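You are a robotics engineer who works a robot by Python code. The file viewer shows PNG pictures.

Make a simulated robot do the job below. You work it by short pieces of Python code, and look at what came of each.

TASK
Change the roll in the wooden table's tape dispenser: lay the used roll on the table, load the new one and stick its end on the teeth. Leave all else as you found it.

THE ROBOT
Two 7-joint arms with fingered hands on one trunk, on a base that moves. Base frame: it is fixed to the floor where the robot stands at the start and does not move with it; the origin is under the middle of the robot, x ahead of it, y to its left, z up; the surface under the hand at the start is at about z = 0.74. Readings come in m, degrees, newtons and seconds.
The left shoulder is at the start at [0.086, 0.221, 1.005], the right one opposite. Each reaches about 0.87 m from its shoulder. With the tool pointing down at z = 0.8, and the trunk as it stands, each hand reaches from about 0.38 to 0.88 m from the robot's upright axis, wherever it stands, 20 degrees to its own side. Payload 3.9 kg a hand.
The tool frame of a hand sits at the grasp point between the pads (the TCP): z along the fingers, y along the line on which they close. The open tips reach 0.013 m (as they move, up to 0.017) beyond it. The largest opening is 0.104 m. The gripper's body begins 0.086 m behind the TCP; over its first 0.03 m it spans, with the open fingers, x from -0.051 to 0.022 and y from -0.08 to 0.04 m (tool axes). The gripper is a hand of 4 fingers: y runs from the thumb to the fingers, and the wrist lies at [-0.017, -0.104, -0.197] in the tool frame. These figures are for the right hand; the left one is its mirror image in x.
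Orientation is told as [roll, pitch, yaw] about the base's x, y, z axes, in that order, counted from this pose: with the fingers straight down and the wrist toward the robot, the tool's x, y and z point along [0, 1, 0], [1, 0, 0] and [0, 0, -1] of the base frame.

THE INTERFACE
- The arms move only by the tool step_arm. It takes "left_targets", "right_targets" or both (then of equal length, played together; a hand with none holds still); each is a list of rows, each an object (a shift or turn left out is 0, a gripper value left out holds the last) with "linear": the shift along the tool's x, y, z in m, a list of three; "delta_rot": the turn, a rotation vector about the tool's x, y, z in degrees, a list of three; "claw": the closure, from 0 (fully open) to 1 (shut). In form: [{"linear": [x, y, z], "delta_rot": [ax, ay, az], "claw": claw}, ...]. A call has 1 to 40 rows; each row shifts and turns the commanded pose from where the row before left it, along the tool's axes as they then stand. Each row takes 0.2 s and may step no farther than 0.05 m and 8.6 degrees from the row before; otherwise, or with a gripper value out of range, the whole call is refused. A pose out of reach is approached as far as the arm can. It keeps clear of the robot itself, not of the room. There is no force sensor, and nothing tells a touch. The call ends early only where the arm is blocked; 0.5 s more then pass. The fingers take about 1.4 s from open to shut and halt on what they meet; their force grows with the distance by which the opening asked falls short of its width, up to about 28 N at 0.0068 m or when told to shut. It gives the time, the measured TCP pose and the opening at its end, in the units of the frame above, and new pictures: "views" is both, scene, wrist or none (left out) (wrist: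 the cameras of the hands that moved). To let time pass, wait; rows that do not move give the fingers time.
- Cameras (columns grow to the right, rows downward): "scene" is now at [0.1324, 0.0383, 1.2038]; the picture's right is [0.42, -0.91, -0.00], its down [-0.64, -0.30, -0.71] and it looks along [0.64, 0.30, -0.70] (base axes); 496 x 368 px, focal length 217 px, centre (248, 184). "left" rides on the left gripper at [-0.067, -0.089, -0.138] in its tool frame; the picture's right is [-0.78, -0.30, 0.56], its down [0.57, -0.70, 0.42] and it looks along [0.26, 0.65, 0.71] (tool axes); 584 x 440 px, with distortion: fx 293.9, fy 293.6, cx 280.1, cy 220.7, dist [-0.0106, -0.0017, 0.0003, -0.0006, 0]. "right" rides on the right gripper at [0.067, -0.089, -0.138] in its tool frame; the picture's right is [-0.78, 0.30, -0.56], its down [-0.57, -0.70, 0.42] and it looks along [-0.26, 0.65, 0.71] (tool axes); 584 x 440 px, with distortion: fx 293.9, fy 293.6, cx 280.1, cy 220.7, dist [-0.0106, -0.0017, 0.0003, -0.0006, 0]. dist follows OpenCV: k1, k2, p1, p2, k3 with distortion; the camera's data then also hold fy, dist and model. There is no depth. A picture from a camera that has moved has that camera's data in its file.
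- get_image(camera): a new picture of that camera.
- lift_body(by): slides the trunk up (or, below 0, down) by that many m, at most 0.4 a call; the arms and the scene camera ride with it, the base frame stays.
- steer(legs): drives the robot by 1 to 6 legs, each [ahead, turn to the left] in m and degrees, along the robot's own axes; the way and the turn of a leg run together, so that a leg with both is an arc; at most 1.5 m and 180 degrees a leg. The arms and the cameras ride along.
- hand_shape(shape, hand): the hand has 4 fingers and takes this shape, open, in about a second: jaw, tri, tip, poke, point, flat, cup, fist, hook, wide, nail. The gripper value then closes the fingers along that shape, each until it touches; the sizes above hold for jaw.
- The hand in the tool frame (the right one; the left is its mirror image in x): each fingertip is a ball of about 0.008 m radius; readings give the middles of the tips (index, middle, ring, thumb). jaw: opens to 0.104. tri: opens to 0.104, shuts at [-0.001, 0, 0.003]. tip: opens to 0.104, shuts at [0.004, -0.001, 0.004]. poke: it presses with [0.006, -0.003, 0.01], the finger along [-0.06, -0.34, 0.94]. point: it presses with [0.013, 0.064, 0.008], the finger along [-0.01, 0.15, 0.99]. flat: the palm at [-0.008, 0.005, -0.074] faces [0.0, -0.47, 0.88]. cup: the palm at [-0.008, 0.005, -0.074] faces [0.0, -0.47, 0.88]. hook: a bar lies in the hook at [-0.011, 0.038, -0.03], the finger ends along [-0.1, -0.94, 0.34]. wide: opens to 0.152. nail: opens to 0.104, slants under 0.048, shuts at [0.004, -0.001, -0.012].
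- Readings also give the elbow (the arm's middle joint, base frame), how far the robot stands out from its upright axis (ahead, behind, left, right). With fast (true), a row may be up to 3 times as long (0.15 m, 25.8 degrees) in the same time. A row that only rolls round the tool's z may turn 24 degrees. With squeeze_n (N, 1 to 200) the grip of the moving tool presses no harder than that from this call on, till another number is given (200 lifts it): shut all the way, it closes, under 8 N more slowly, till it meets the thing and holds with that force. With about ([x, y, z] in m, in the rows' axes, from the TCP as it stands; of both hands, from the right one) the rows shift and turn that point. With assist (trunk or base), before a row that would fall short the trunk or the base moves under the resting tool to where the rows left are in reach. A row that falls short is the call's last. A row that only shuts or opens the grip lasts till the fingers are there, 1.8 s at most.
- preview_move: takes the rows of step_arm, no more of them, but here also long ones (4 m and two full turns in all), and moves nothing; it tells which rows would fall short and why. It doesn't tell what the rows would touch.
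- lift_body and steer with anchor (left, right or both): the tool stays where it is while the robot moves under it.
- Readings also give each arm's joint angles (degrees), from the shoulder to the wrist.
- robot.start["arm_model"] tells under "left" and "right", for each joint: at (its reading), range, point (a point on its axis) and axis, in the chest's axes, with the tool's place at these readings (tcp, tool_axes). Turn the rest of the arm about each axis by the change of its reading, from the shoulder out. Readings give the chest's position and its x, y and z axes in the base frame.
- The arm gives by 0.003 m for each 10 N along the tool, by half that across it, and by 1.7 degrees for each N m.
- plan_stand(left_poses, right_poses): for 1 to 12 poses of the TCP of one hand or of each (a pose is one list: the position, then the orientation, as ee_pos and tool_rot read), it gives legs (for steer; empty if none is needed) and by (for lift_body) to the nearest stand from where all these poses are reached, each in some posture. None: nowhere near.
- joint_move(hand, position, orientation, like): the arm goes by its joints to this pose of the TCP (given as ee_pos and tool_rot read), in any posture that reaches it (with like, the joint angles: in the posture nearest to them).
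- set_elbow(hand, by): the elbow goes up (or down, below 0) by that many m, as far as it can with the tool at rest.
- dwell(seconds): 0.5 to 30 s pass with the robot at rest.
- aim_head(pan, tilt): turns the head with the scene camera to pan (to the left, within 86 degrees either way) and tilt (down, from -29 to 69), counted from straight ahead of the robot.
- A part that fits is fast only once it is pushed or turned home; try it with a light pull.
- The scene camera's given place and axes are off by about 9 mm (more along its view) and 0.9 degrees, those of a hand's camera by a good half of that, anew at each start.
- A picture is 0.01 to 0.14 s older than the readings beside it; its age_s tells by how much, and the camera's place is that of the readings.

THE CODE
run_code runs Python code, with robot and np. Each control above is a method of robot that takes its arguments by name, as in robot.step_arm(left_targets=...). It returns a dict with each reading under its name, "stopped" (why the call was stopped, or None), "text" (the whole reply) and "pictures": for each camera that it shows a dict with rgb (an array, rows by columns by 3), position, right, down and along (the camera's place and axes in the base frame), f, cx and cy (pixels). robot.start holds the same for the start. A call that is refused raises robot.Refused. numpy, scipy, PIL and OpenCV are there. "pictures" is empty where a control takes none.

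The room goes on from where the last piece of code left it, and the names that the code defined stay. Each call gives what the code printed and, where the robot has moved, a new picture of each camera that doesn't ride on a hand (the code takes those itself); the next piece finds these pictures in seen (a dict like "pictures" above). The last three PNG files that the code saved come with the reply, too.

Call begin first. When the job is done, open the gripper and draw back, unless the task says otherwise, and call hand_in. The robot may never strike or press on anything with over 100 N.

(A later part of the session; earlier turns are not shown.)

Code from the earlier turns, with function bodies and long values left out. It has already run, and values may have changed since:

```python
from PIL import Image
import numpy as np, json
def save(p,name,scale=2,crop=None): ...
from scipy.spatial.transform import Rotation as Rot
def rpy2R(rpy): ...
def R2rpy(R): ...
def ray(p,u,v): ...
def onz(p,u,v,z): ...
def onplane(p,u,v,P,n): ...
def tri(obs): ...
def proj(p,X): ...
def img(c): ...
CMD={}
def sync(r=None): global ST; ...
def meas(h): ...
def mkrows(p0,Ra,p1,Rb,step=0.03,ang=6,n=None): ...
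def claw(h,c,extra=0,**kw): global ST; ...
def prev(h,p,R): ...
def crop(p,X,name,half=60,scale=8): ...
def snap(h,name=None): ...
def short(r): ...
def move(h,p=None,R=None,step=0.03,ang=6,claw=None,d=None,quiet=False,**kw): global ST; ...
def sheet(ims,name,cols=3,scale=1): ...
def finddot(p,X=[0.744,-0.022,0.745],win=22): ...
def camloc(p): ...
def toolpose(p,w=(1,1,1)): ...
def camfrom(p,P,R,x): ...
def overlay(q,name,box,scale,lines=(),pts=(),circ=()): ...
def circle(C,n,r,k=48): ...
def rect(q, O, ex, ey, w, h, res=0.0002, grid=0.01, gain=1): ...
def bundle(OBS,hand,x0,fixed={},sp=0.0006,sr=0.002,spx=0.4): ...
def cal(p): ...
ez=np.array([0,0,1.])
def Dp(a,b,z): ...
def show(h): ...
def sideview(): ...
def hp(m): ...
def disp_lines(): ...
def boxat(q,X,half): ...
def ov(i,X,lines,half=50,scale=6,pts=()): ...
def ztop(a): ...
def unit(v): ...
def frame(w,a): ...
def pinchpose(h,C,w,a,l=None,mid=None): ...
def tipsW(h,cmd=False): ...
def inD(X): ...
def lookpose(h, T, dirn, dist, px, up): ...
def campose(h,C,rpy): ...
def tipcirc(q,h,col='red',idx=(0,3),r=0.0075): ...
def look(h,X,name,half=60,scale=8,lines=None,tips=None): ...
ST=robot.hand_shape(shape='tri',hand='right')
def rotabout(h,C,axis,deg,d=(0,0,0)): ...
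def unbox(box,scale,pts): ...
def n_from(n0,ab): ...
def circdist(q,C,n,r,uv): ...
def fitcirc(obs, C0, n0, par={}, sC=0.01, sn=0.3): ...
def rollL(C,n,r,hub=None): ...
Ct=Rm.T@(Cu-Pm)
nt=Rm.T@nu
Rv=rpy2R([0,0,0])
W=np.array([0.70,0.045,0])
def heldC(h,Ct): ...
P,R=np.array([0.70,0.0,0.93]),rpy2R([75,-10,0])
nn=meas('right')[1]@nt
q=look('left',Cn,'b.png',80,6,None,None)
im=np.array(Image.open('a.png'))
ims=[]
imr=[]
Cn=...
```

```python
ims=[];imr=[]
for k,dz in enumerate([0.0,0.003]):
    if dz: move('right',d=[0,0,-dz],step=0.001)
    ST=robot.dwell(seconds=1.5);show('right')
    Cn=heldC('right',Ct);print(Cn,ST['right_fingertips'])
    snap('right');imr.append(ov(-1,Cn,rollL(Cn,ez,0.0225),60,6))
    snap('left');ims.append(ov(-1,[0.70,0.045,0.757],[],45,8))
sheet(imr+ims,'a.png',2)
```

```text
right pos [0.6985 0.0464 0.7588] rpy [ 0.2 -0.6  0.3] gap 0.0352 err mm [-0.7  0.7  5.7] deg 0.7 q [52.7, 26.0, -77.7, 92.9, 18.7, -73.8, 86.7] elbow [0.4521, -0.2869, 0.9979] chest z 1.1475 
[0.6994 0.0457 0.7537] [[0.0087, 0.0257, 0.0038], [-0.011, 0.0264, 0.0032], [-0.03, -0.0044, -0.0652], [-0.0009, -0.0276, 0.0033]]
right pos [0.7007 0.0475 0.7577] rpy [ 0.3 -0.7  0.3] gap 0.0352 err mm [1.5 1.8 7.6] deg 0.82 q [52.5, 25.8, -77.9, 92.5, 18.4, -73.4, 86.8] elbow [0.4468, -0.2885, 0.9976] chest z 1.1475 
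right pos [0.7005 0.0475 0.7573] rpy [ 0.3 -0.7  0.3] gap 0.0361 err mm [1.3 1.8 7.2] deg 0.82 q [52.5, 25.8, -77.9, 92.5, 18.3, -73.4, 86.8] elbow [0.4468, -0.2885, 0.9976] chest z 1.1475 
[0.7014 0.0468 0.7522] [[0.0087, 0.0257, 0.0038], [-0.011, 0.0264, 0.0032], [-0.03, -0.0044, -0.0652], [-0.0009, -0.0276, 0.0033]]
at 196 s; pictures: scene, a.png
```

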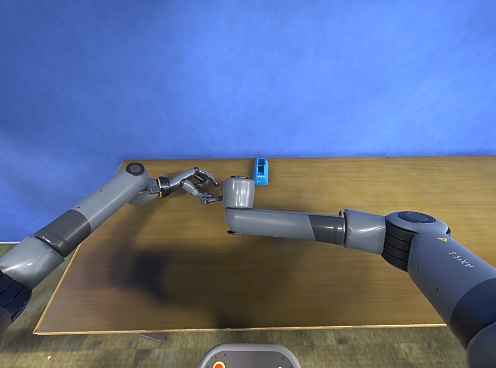

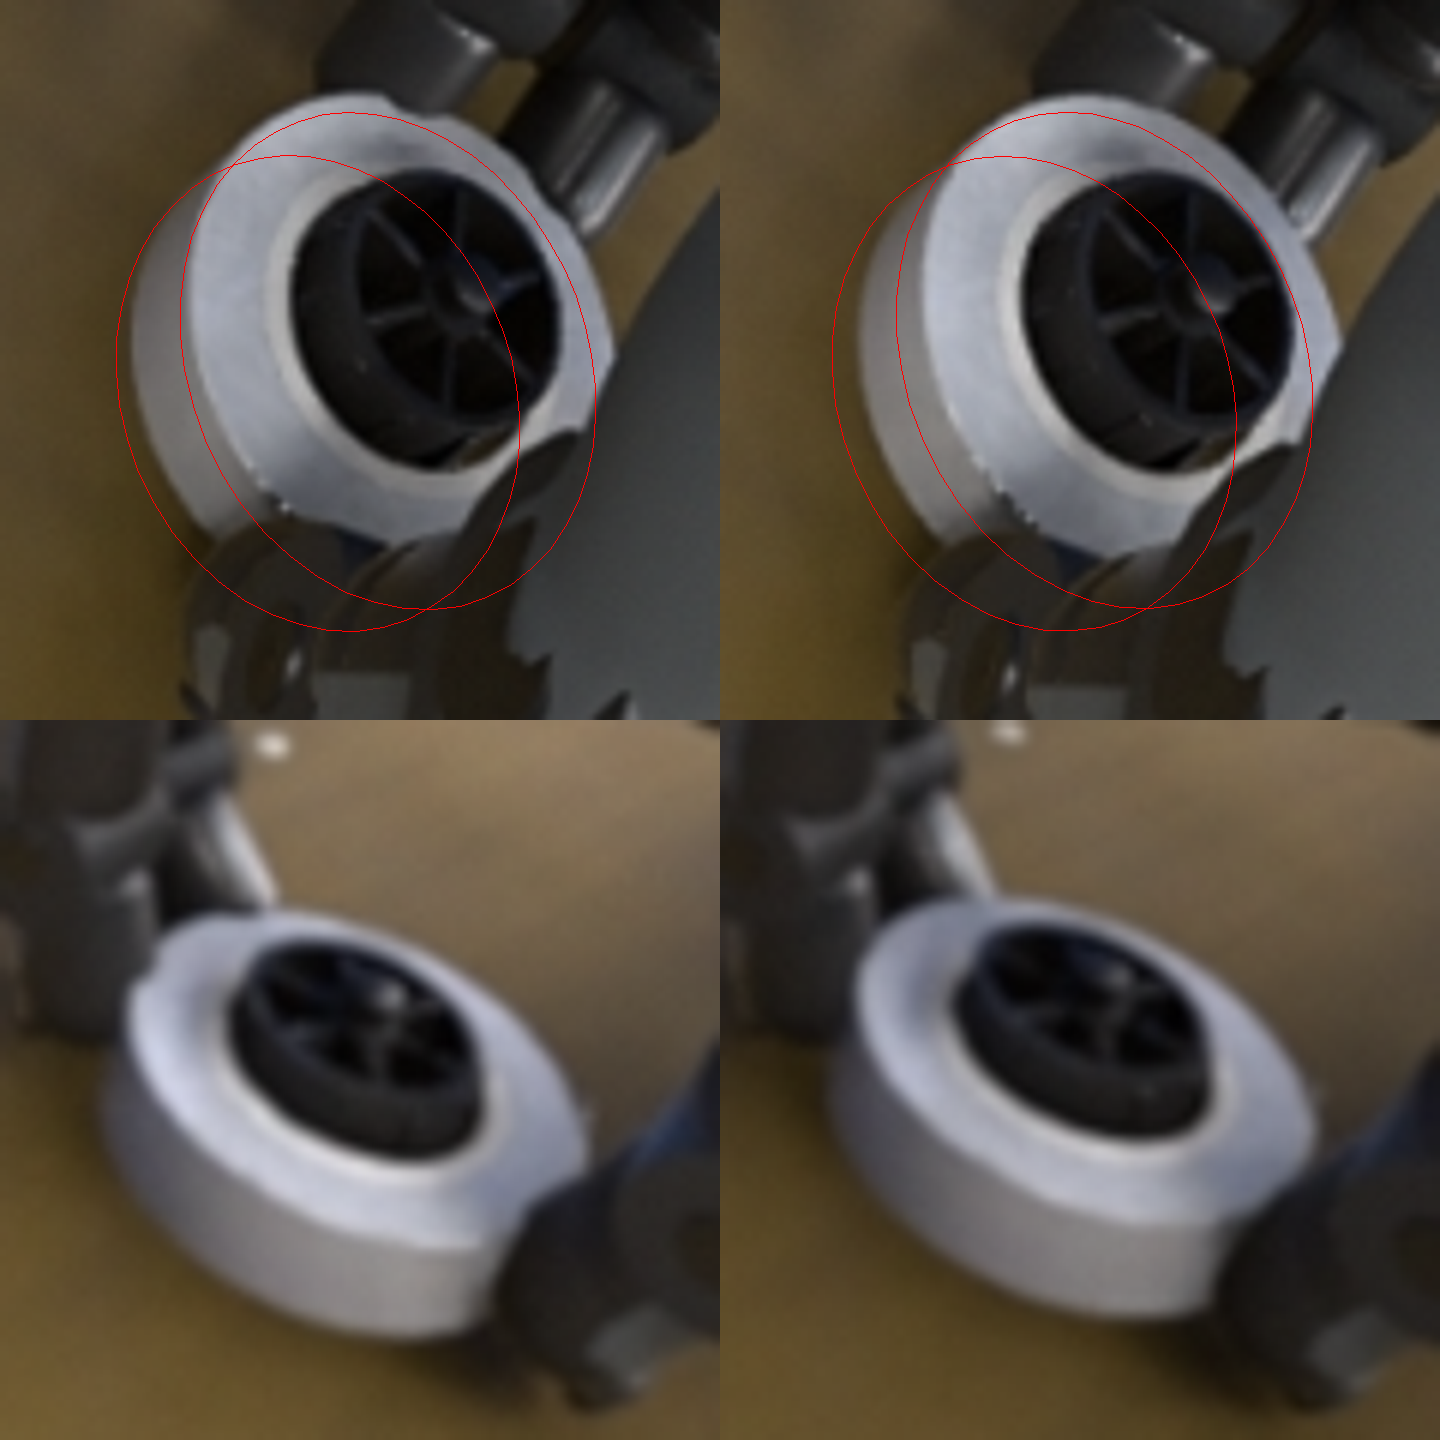

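```python
move('right',d=[0,0,0.02],step=0.003)
claw('right',1.0,extra=1,squeeze_n=9)
move('left',[0.70,0.20,0.88],[-55,-10,-10],step=0.02)
ST=robot.hand_shape(shape='tri',hand='left')
claw('left',0.42,squeeze_n=8)
def axR(h,alpha,tilt=0):
    # hand pointing across (right: +y, left: -y), thumb at alpha from -x toward +z ; tilt: whole setup about x
    a=np.radians(alpha);z=np.array([0,1.,0]) if h=='right' else np.array([0,-1.,0])
    R=frame(-np.array([-np.cos(a),0,np.sin(a)]),z)
    return Rot.from_euler('x',tilt,degrees=True).as_matrix()@R
HC=np.array([0.70,0.0,0.92])
for a,b in [(45,-45),(-45,45)]:
    print(a,b,R2rpy(axR('right',a)),R2rpy(axR('left',b)))
    prev('right',HC,axR('right',a));prev('left',HC+[0,0.05,0],axR('left',b))
```

```text
right pos [0.6995 0.0458 0.7692] rpy [ 0.1 -0.2  0.3] gap 0.0351 err mm [ 0.3  0.1 -0.9] deg 0.37 q [53.0, 26.4, -76.6, 94.3, 19.8, -75.4, 85.7] elbow [0.4508, -0.286, 0.9984] chest z 1.1479 
right gap 0.0352 tips [[0.0087, 0.0257, 0.0038], [-0.0112, 0.0259, 0.0042], [-0.03, -0.0044, -0.0652], [-0.0002, -0.028, 0.0034]] None
left pos [0.7021 0.1994 0.8794] rpy [-54.9 -10.2 -10. ] gap 0.0239 err mm [ 2.1 -0.6 -0.6] deg 0.22 q [19.5, 71.8, -30.4, 102.7, 131.6, -29.5, -7.4] elbow [0.2889, 0.4846, 1.0624] chest z 1.148 
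left gap 0.0598 tips [[-0.0108, 0.0383, 0.004], [0.0109, 0.0382, 0.0039], [0.0302, -0.0067, -0.0545], [-0.0004, -0.0374, 0.0029]] None
45 -45 [90. 45.  0.] [-90. -45.   0.]
every row is in reach
right fingertips at the last pose, as now bent (base frame): [[0.724, 0.005, 0.908], [0.71, 0.005, 0.893], [0.676, -0.064, 0.901], [0.68, 0.004, 0.939]]
every row is in reach
left fingertips at the last pose, as now bent (base frame): [[0.721, 0.045, 0.955], [0.736, 0.045, 0.941], [0.718, 0.104, 0.895], [0.675, 0.046, 0.895]]
-45 45 [ 90. -45.   0.] [-90.  45.   0.]
every row is in reach
right fingertips at the last pose, as now bent (base frame): [[0.711, 0.005, 0.944], [0.726, 0.005, 0.93], [0.718, -0.064, 0.895], [0.68, 0.004, 0.9]]
every row is in reach
left fingertips at the last pose, as now bent (base frame): [[0.735, 0.045, 0.902], [0.72, 0.045, 0.887], [0.675, 0.104, 0.905], [0.675, 0.046, 0.947]]
at 202 s; pictures: scene
```

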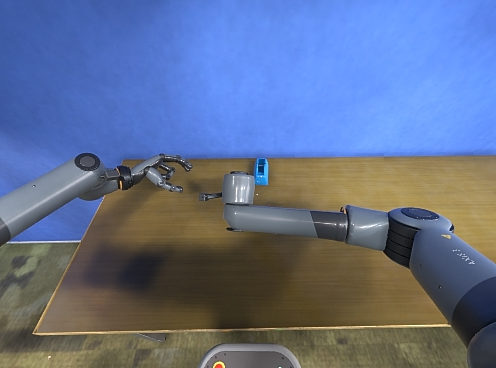

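```python
HC=np.array([0.70,0.0,0.94])
move('right',[0.70,0.02,0.86],Rv,step=0.02,quiet=True)
Rr_=axR('right',45);Rl_=axR('left',-45)
move('right',HC-Rr_@Ct,Rr_,ang=5)
move('left',HC+[0,0.12,0],Rl_,ang=5,step=0.02)
move('left',HC+[0,0.04,0],Rl_,step=0.02)
Cn=heldC('right',Ct);nn=meas('right')[1]@nt
qr=look('right',Cn,'a.png',70,7,rollL(Cn,nn,0.0225),'right')
ql=look('left',Cn,'b.png',70,7,rollL(Cn,nn,0.0225),'left')
```

```text
right pos [ 0.6995 -0.004   0.9398] rpy [90.3 44.9  0.4] gap 0.0366 err mm [-0.4  1.1 -1.3] deg 0.3 q [18.9, 37.3, -27.3, 115.6, 66.6, -47.4, 105.8] elbow [0.3176, -0.382, 0.9319] chest z 1.1479 
left pos [0.7021 0.1196 0.9416] rpy [-90.4 -44.8   0.2] gap 0.0605 err mm [ 2.1 -0.4  1.6] deg 0.36 q [11.7, 24.9, -0.1, 85.4, 140.2, -60.0, -45.1] elbow [0.2922, 0.3422, 0.895] chest z 1.1478 
left pos [0.6996 0.0384 0.9417] rpy [-90.3 -44.8   0.1] gap 0.0605 err mm [-0.4 -1.6  1.7] deg 0.31 q [12.5, 18.5, -6.1, 89.2, 135.0, -52.3, -46.6] elbow [0.296, 0.3055, 0.8854] chest z 1.1478
at 212 s; pictures: scene, a.png, b.png
```

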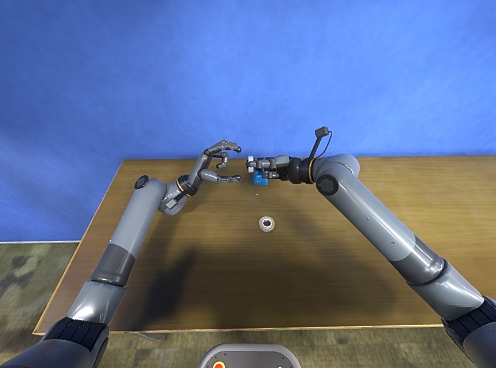

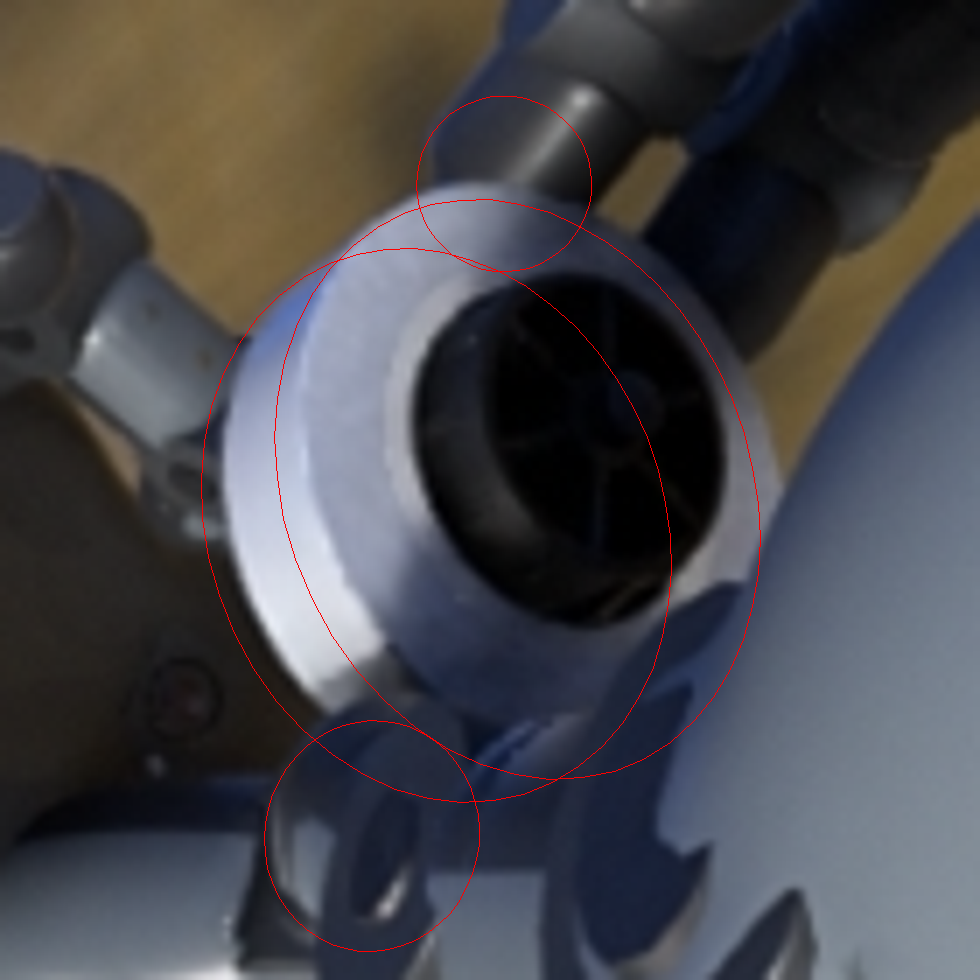

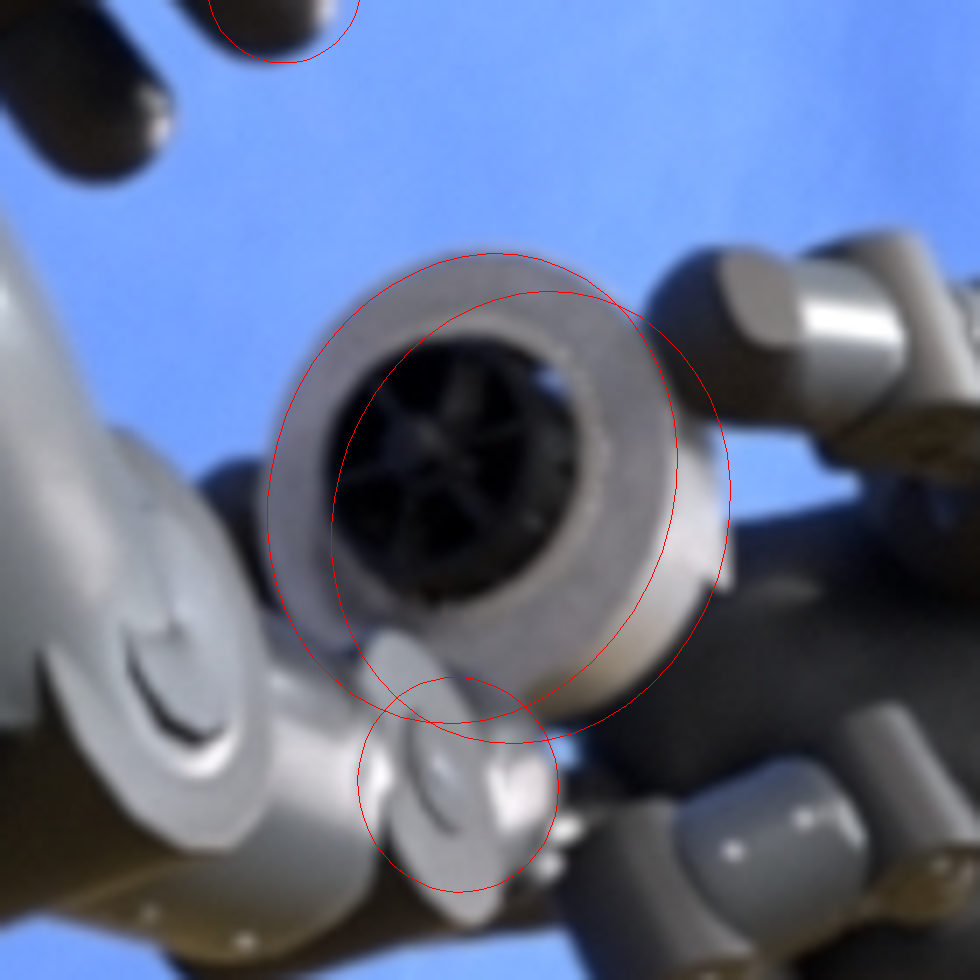

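```python
br=boxat(qr,Cn,70);bl=boxat(ql,Cn,70)
obs=[(qr,unbox(br,7,[(490,181),(400,205),(302,400),(330,560),(640,240),(740,365),(778,470)]),0.006,0.0225),
(qr,unbox(br,7,[(223,450),(245,600),(290,680),(250,330)]),-0.006,0.0225),
(ql,unbox(bl,7,[(480,248),(350,305),(262,480),(285,620),(600,285),(668,450),(630,590)]),-0.006,0.0225),
(ql,unbox(bl,7,[(715,470),(690,605),(620,690)]),0.006,0.0225)]
Cu,nu,_=fitcirc(obs,Cn,nn)
print('in right tool',qr['R'].T@(Cu-qr['P']),qr['R'].T@nu,'left',ql['R'].T@(Cu-ql['P']))
sheet([ov(-2,Cu,rollL(Cu,nu,0.0225),55,7),ov(-1,Cu,rollL(Cu,nu,0.0225),55,7)],'a.png',2)
```

```text
C [0.7007 0.0004 0.9379] n [-0.0363 -0.9984 -0.0425] {} rms px 1.11 sd mm [0.1 0.4 0.3] deg [0.7 0.7]
in right tool [-0.0008  0.0026  0.0043] [-0.0572  0.0022 -0.9984] left [ 0.0029 -0.0018  0.0383]
at 212 s; pictures: a.png
```

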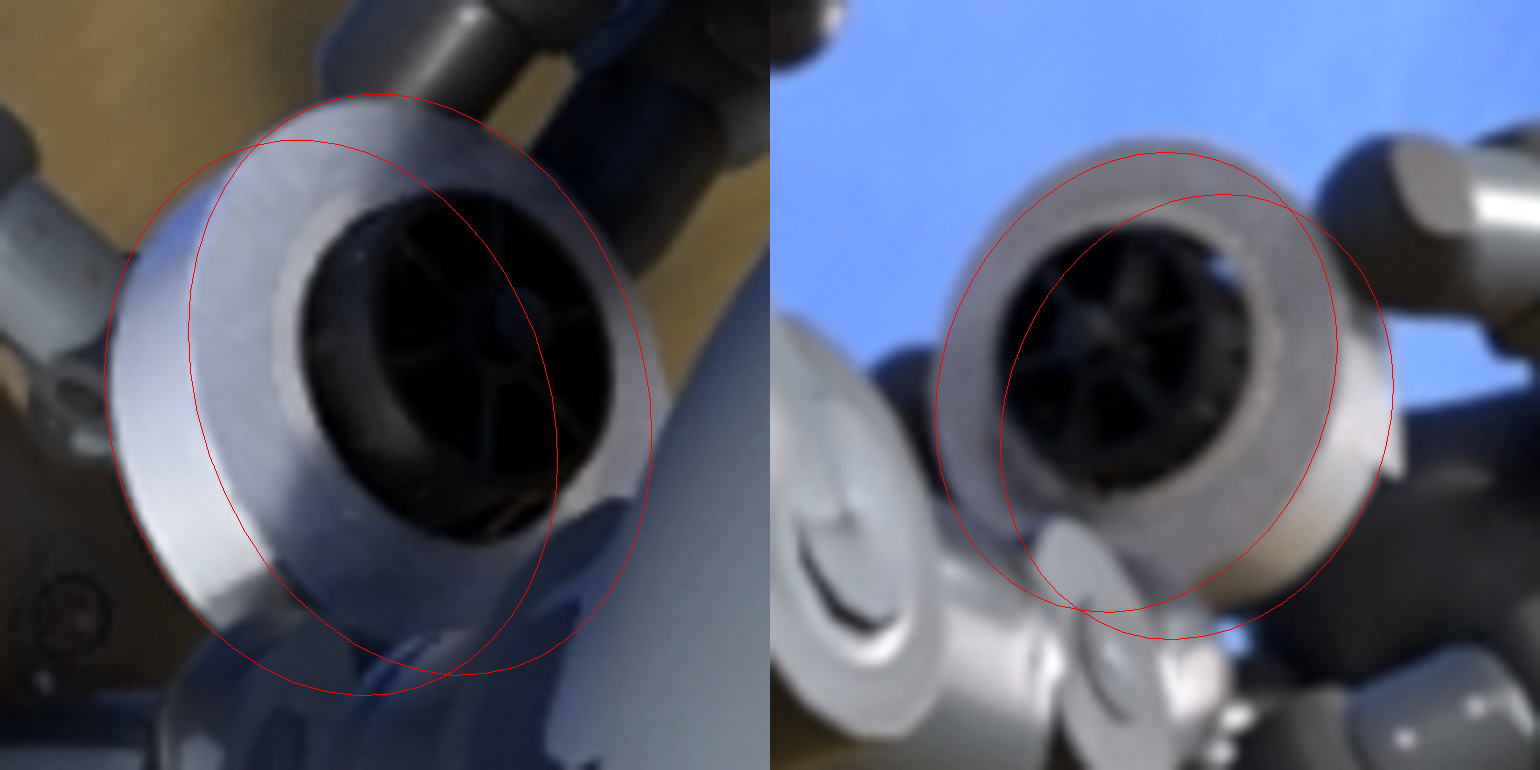

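```python
Cl,nl,_=fitcirc(obs[2:],Cu,nu,sC=0.003,sn=0.05)
rel=ql['R'].T@(Cl-ql['P']);print(rel,ql['R'].T@nl)
want=np.array([0.001,0.0008,0.0055])
Pc,Rc_=CMD['left']
move('left',Pc+Rc_@(rel-want)+Rc_@np.array([0,0,-0.012]),step=0.01)
move('left',Pc+Rc_@(rel-want),step=0.004)
claw('left',0.53,squeeze_n=8)
ql=look('left',Cu,'b.png',70,7,rollL(heldC('left',want),nu,0.0225),'left')
qr=look('right',Cu,'a.png',70,7,rollL(Cu,nu,0.0225),'left')
```

```text
C [0.7012 0.0009 0.9393] n [ 0.0092 -0.9995 -0.0317] {} rms px 0.23 sd mm [0.7 1.  0.2] deg [1.1 1.5]
[ 0.0022 -0.0004  0.0378] [ 0.0312 -0.017   0.9994]
left pos [0.7003 0.0178 0.9403] rpy [-90.3 -44.8   0.1] gap 0.0605 err mm [ 0.3 -1.9  2. ] deg 0.31 q [13.2, 17.6, -8.1, 88.7, 135.1, -50.6, -48.1] elbow [0.3008, 0.3018, 0.8834] chest z 1.1481 
left pos [0.701  0.0055 0.9394] rpy [-90.2 -44.8   0.2] gap 0.0605 err mm [ 1.  -2.2  1.1] deg 0.25 q [13.5, 16.5, -9.0, 88.8, 134.3, -49.5, -48.5] elbow [0.3017, 0.293, 0.8839] chest z 1.1481 
left gap 0.0473 tips [[-0.0099, 0.0317, 0.0041], [0.0112, 0.0318, 0.0039], [0.0294, -0.0067, -0.0536], [-0.0002, -0.032, 0.0031]] None
at 215 s; pictures: scene, b.png, a.png
```

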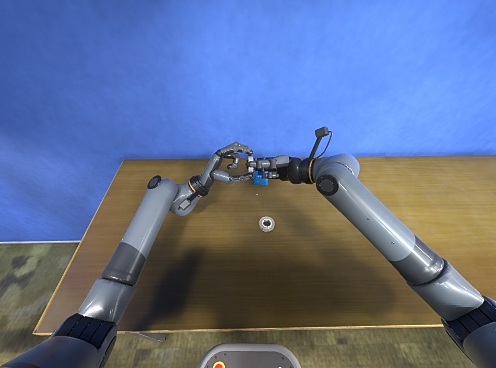

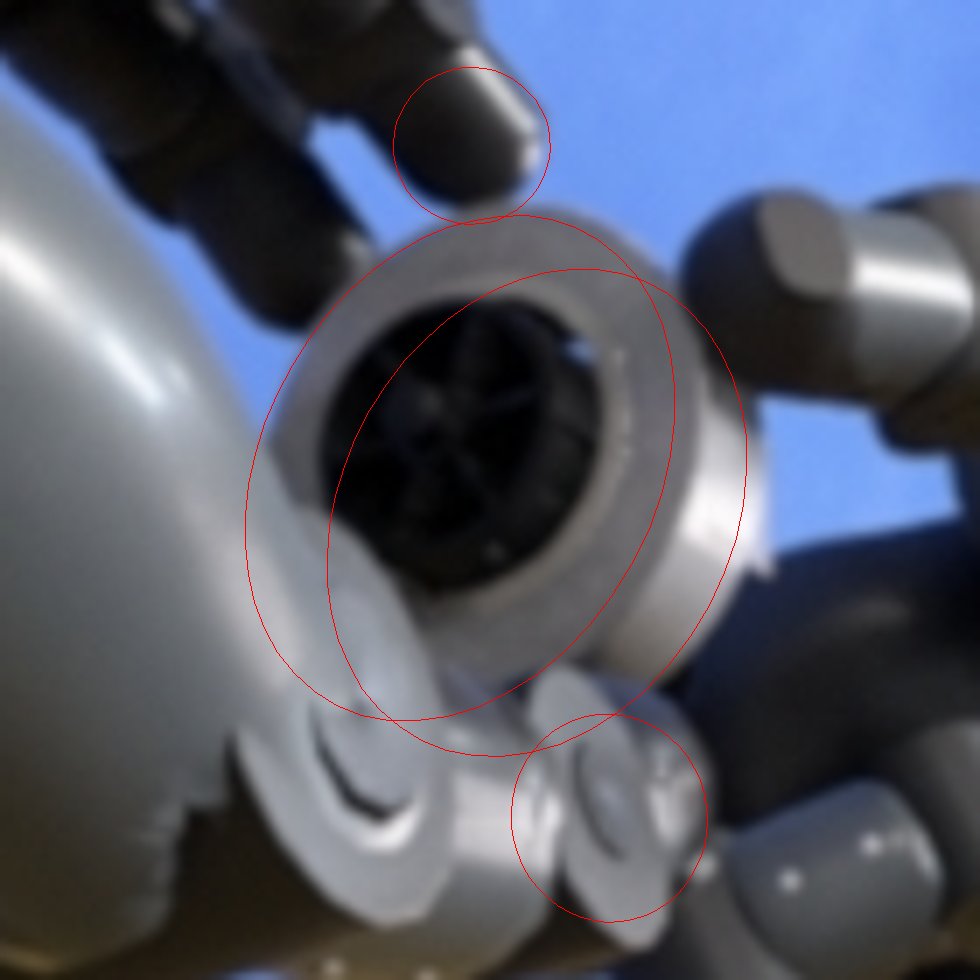

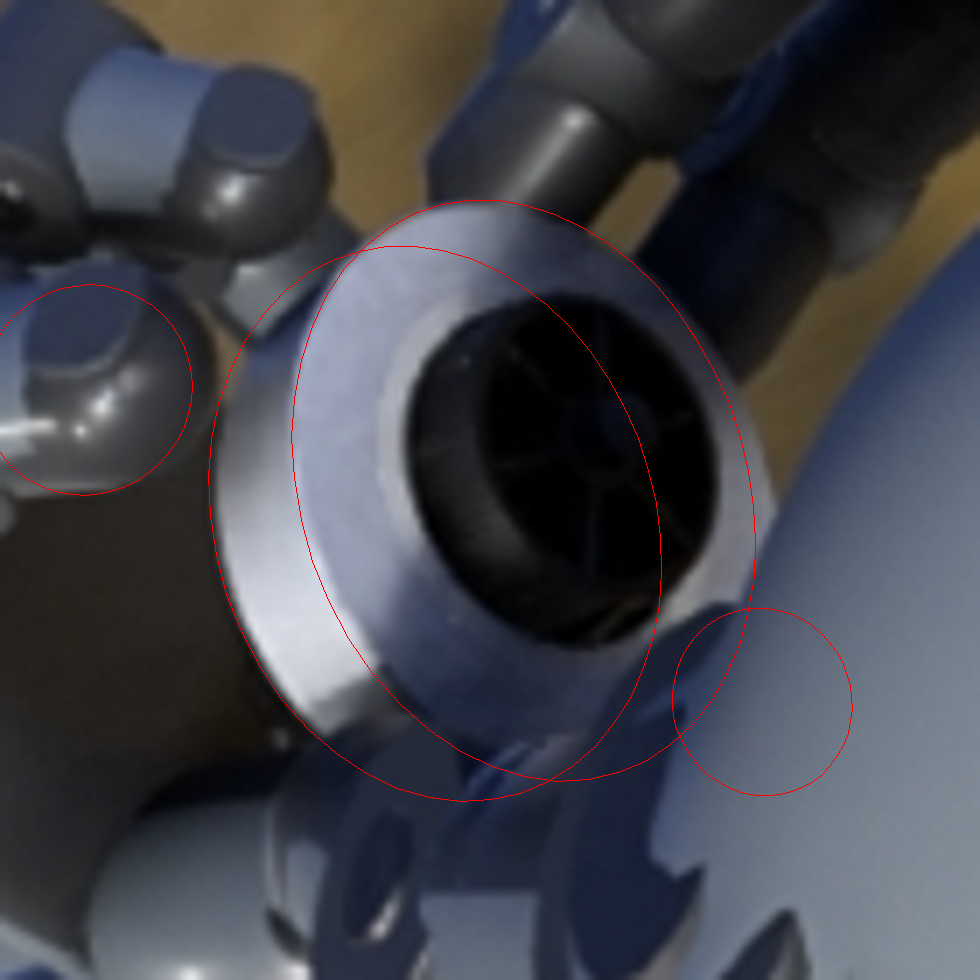

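```python
claw('left',1.0,extra=2,squeeze_n=8)
claw('right',0.42,extra=1)
move('right',d=[0,-0.03,0],step=0.006)
move('right',d=[0,-0.07,0],step=0.02)
print(ST['left_finger_gap'],ST['left_fingertips'])
Cn=heldC('left',want)
ql=look('left',Cn,'b.png',70,7,rollL(Cn,nu,0.0225),'left')
qr=look('right',Cn,'a.png',70,7,rollL(Cn,nu,0.0225),'left')
```

```text
left gap 0.0374 tips [[-0.0084, 0.0265, 0.0042], [0.0107, 0.0251, 0.0041], [0.0296, -0.0075, -0.0595], [0.0004, -0.0285, 0.0024]] None
right gap 0.0598 tips [[0.01, 0.0369, 0.004], [-0.0107, 0.0379, 0.0031], [-0.0301, -0.0066, -0.0535], [-0.0002, -0.0393, 0.0036]] None
right pos [ 0.6992 -0.0349  0.9394] rpy [90.1 44.9  0.4] gap 0.0602 err mm [-0.7  0.2 -1.7] deg 0.35 q [16.8, 40.4, -23.6, 116.1, 72.5, -48.1, 101.6] elbow [0.3107, -0.3959, 0.9367] chest z 1.1481 
right pos [ 0.6985 -0.1045  0.9419] rpy [90.1 44.9  0.4] gap 0.0602 err mm [-1.4  0.6  0.8] deg 0.35 q [12.4, 45.8, -14.6, 114.6, 85.6, -51.5, 91.4] elbow [0.2867, -0.4198, 0.9538] chest z 1.1481 
0.0381 [[-0.0091, 0.0272, 0.0037], [0.0107, 0.0251, 0.0041], [0.03, -0.0039, -0.0652], [0.0005, -0.0291, 0.0033]]
at 221 s; pictures: scene, b.png, a.png
```

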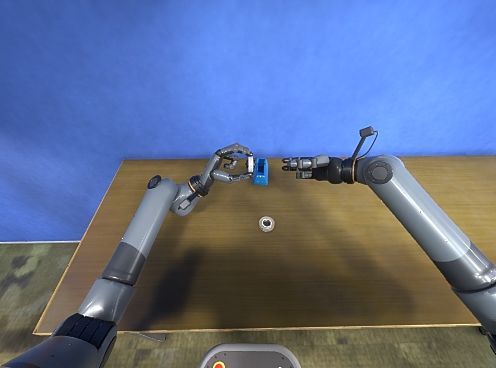

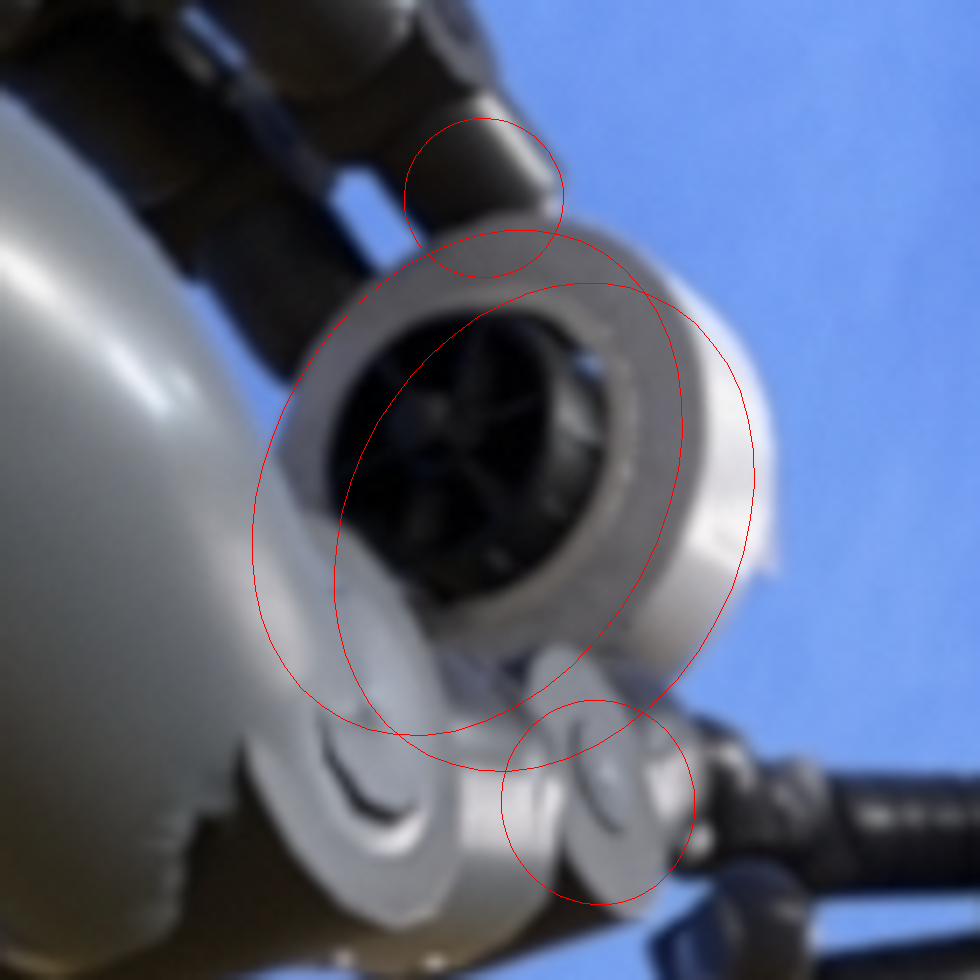

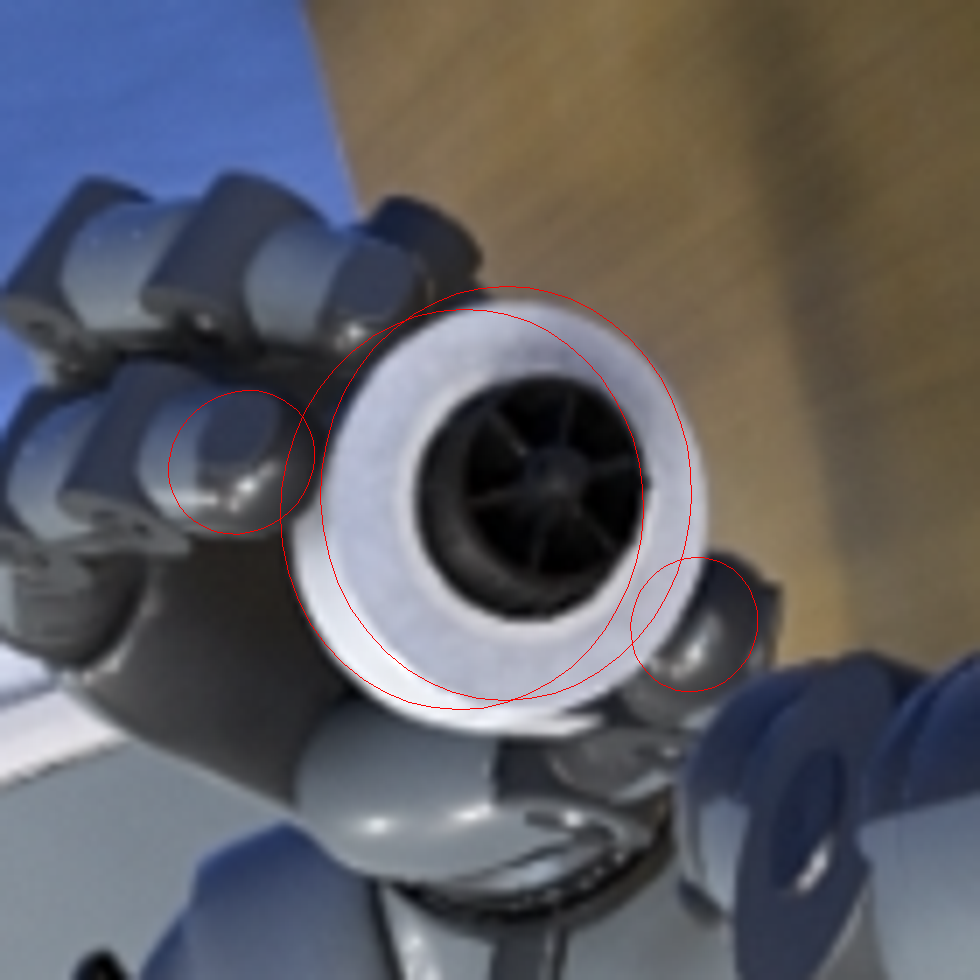

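```python
bl=boxat(ql,Cn,70)
obs=[(ql,unbox(bl,7,[(520,212),(400,255),(300,375),(620,240),(705,410),(680,540),(630,625)]),-0.006,0.0225),(ql,unbox(bl,7,[(720,305),(775,450),(735,605)]),0.006,0.0225)]
Cl,nl,_=fitcirc(obs,Cn,nu,sC=0.003,sn=0.05)
CtL=ql['R'].T@(Cl-ql['P']);print(CtL,ql['R'].T@nl)
move('right',[0.70,-0.17,0.90],[55,-15,20],step=0.02,ang=5)
move('left',[0.70,0.045,0.88],Rv,ang=4,step=0.02)
move('left',W+[0,0,0.762]-Rv@CtL,Rv,step=0.015)
move('right',[0.725,-0.04,0.805],[55,-15,20],step=0.02)
Cn=heldC('left',CtL)
ql=look('left',Cn,'b.png',70,7,rollL(Cn,ez,0.0225),'left')
qr=look('right',Cn,'a.png',60,8,rollL(Cn,ez,0.0225),'left')
```

```text
C [ 0.7014 -0.0001  0.9412] n [ 0.0053 -0.9999  0.0137] {} rms px 0.3 sd mm [1.2 1.6 0.5] deg [0.9 1.3]
[-0.0004  0.0012  0.0049] [-0.0038  0.0124  0.9999]
right pos [ 0.7002 -0.1676  0.8987] rpy [ 55.  -14.9  20.5] gap 0.0602 err mm [ 0.2  2.4 -1.3] deg 0.51 q [12.8, 40.6, -4.3, 100.3, 101.0, -59.2, -1.9] elbow [0.2925, -0.4055, 0.9381] chest z 1.1481 
left pos [0.7017 0.0439 0.8814] rpy [0.2 0.1 0. ] gap 0.0366 err mm [ 1.7 -1.1  1.4] deg 0.22 q [34.8, 25.8, -43.7, 111.0, 13.4, -92.9, 56.9] elbow [0.3905, 0.3097, 0.9402] chest z 1.1479 
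left pos [0.7007 0.045  0.7667] rpy [ 0.2  0.1 -0.1] gap 0.0367 err mm [ 1.9 -0.4 -0.2] deg 0.25 q [27.6, 25.6, -50.7, 100.8, 5.7, -77.3, 60.6] elbow [0.3625, 0.3125, 0.9199] chest z 1.1482 
right pos [ 0.7246 -0.0377  0.8031] rpy [ 55.1 -14.6  20.4] gap 0.0602 err mm [-0.4  2.3 -1.9] deg 0.59 q [19.1, 25.7, -19.6, 88.4, 89.6, -47.2, -6.6] elbow [0.3243, -0.3299, 0.9063] chest z 1.1482
at 234 s; pictures: scene, b.png, a.png
```

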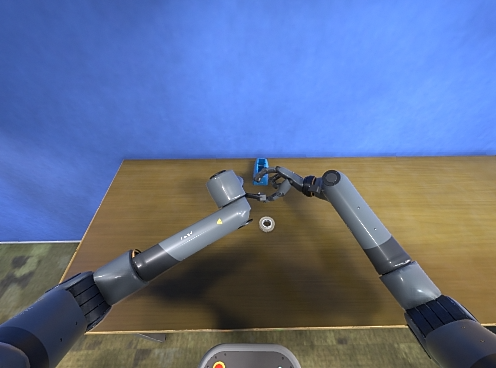

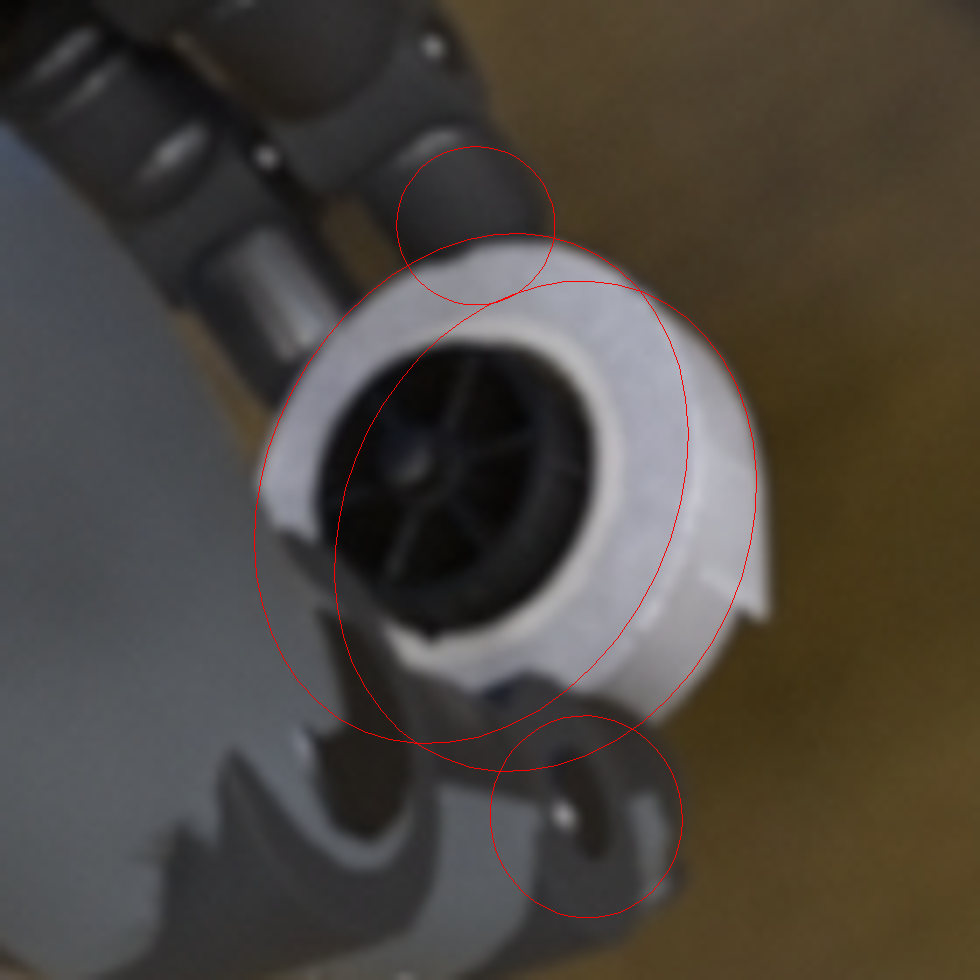

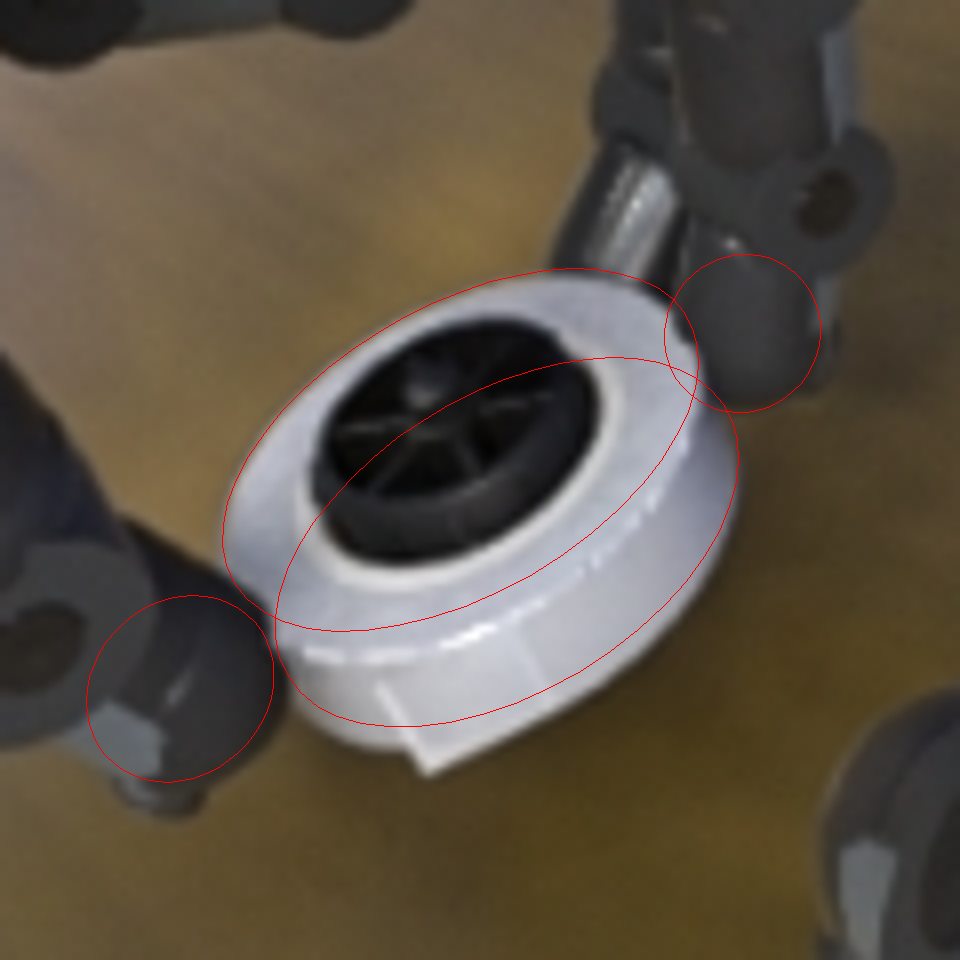

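```python
claw('left',1.0,extra=1,squeeze_n=14)
ims=[];imr=[]
for k,dz in enumerate([0.005,0.003,0.003,0.003]):
    move('left',d=[0,0,-dz],step=0.001)
    Cn=heldC('left',CtL);print(Cn,ST['left_fingertips'])
    snap('left');imr.append(ov(-1,Cn,rollL(Cn,ez,0.0225),60,4))
    snap('right');ims.append(ov(-1,[0.70,0.045,0.757],[],48,5))
sheet(imr+ims,'a.png',4)
```

```text
left gap 0.0361 tips [[-0.0085, 0.0267, 0.0038], [0.0107, 0.0251, 0.0041], [0.0311, -0.0031, -0.0646], [-0.0005, -0.0276, 0.0029]] None
left pos [0.7013 0.0447 0.7636] rpy [ 0.2  0.1 -0.1] gap 0.0352 err mm [ 2.5 -0.7  1.7] deg 0.25 q [27.5, 25.4, -50.9, 100.1, 5.5, -76.6, 60.7] elbow [0.3593, 0.3129, 0.9172] chest z 1.1482 
[0.7025 0.0443 0.7587] [[-0.0085, 0.0267, 0.0038], [0.0107, 0.0251, 0.0041], [0.0311, -0.0031, -0.0646], [-0.0005, -0.0276, 0.0029]]
left pos [0.7001 0.0442 0.7614] rpy [ 0.1  0.  -0.1] gap 0.0352 err mm [ 1.3 -1.2  2.5] deg 0.14 q [27.3, 25.4, -51.0, 99.9, 5.3, -76.3, 60.8] elbow [0.361, 0.3139, 0.9171] chest z 1.1482 
[0.7013 0.0438 0.7565] [[-0.0085, 0.0267, 0.0038], [0.0107, 0.0251, 0.0041], [0.0311, -0.0031, -0.0646], [-0.0005, -0.0276, 0.0029]]
left pos [0.6998 0.0446 0.7609] rpy [ 0.  -0.2  0.1] gap 0.0352 err mm [ 1.  -0.8  5. ] deg 0.22 q [27.1, 25.5, -51.0, 100.0, 5.0, -76.0, 60.9] elbow [0.3579, 0.3115, 0.9172] chest z 1.1471 
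[0.701  0.0442 0.756 ] [[-0.0085, 0.0267, 0.0038], [0.0107, 0.0251, 0.0041], [0.0311, -0.0031, -0.0646], [-0.0005, -0.0276, 0.0029]]
left pos [0.7012 0.0449 0.7596] rpy [ 0.  -0.3  0.1] gap 0.0352 err mm [ 2.4 -0.5  6.7] deg 0.32 q [27.2, 25.4, -51.0, 99.6, 5.0, -75.7, 60.9] elbow [0.3579, 0.3115, 0.9172] chest z 1.1476 
[0.7024 0.0445 0.7547] [[-0.0085, 0.0267, 0.0038], [0.0107, 0.0251, 0.0041], [0.0311, -0.0031, -0.0646], [-0.0005, -0.0276, 0.0029]]
at 238 s; pictures: scene, a.png
```

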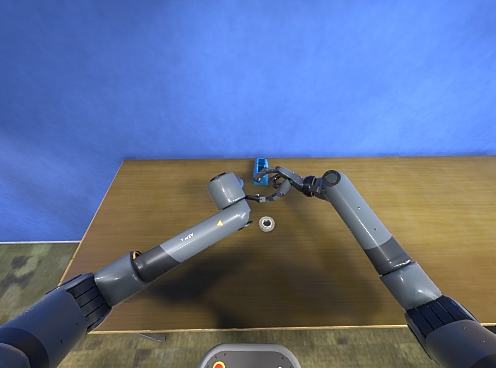

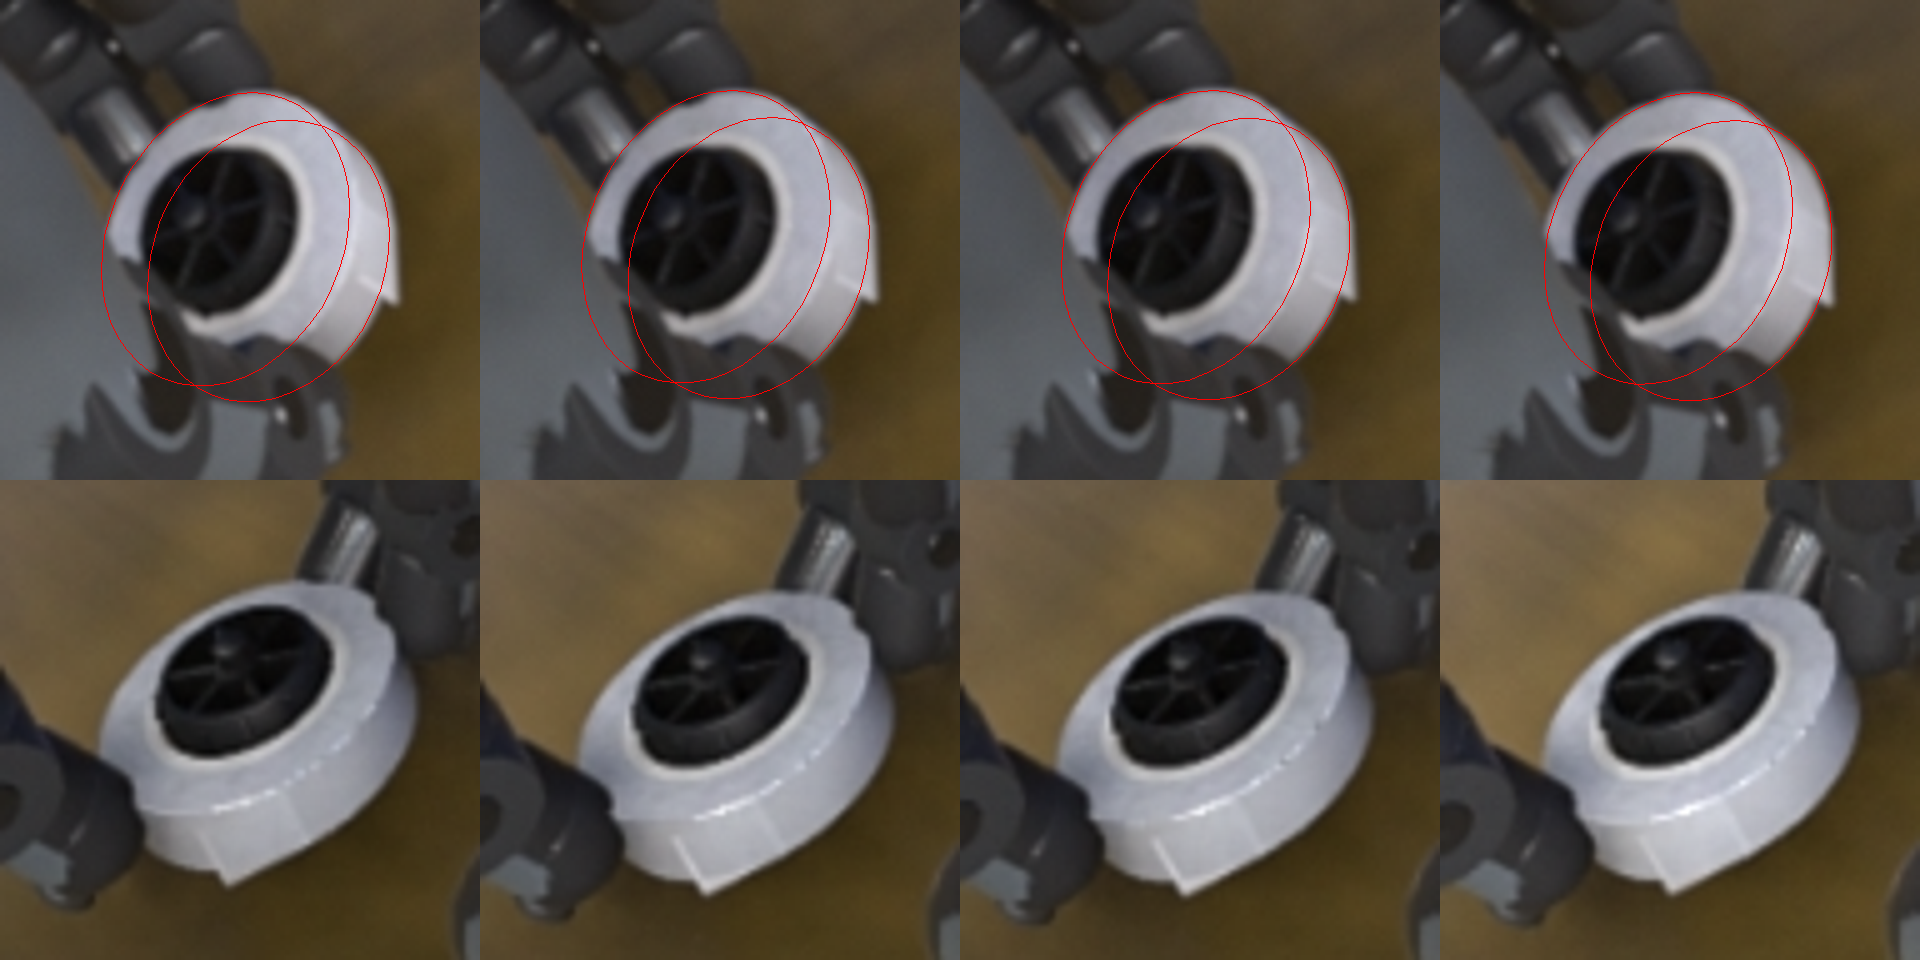

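```python
claw('left',1.0,extra=1,squeeze_n=28)
ims=[];imr=[]
for k,dz in enumerate([0.002,0.002,0.002,0.002]):
    move('left',d=[0,0,-dz],step=0.001)
    Cn=heldC('left',CtL);print(Cn,ST['left_fingertips'])
    snap('left');imr.append(ov(-1,Cn,rollL(Cn,ez,0.0225),60,4))
    snap('right');ims.append(ov(-1,[0.70,0.045,0.757],[],48,5))
    if meas('left')[0][2]<0.7555: break
sheet(imr+ims,'a.png',len(ims))
```

```text
left gap 0.033 tips [[-0.0087, 0.0253, 0.0039], [0.0102, 0.0235, 0.003], [0.0311, -0.0031, -0.0646], [-0.0005, -0.0276, 0.0029]] None
left pos [0.6995 0.0452 0.7598] rpy [ 0.  -0.3  0. ] gap 0.033 err mm [ 0.7 -0.2  8.9] deg 0.3 q [27.1, 25.4, -51.0, 99.6, 4.8, -75.5, 60.9] elbow [0.3579, 0.3115, 0.9172] chest z 1.1476 
[0.7007 0.0448 0.7549] [[-0.0087, 0.0253, 0.0039], [0.0102, 0.0235, 0.003], [0.0311, -0.0031, -0.0646], [-0.0001, -0.0265, 0.0028]]
left pos [0.7015 0.0447 0.7601] rpy [ 0.  -0.4  0. ] gap 0.033 err mm [ 2.7 -0.7 11.2] deg 0.4 q [27.1, 25.3, -51.0, 99.3, 4.8, -75.3, 60.9] elbow [0.3579, 0.3115, 0.9172] chest z 1.1472 
[0.7027 0.0443 0.7552] [[-0.0087, 0.0253, 0.0039], [0.0102, 0.0235, 0.003], [0.0311, -0.0031, -0.0646], [0.0002, -0.0284, 0.003]]
left pos [0.7014 0.0448 0.7597] rpy [ 0.  -0.5  0.1] gap 0.033 err mm [ 2.6 -0.6 12.8] deg 0.51 q [27.1, 25.3, -51.1, 99.3, 4.6, -75.1, 61.0] elbow [0.3579, 0.3115, 0.9172] chest z 1.1472 
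[0.7026 0.0444 0.7548] [[-0.0087, 0.0253, 0.0039], [0.0102, 0.0235, 0.003], [0.0311, -0.0031, -0.0646], [0.0002, -0.0284, 0.003]]
left pos [0.702  0.0451 0.7569] rpy [ 0.1 -0.6  0. ] gap 0.033 err mm [ 3.2 -0.3 12. ] deg 0.61 q [27.1, 25.1, -51.2, 98.9, 4.4, -74.9, 61.1] elbow [0.356, 0.3135, 0.9194] chest z 1.1472 
[0.7032 0.0447 0.752 ] [[-0.0087, 0.0253, 0.0039], [0.0102, 0.0235, 0.003], [0.0311, -0.0031, -0.0646], [0.0002, -0.0284, 0.003]]
at 242 s; pictures: scene, a.png
```

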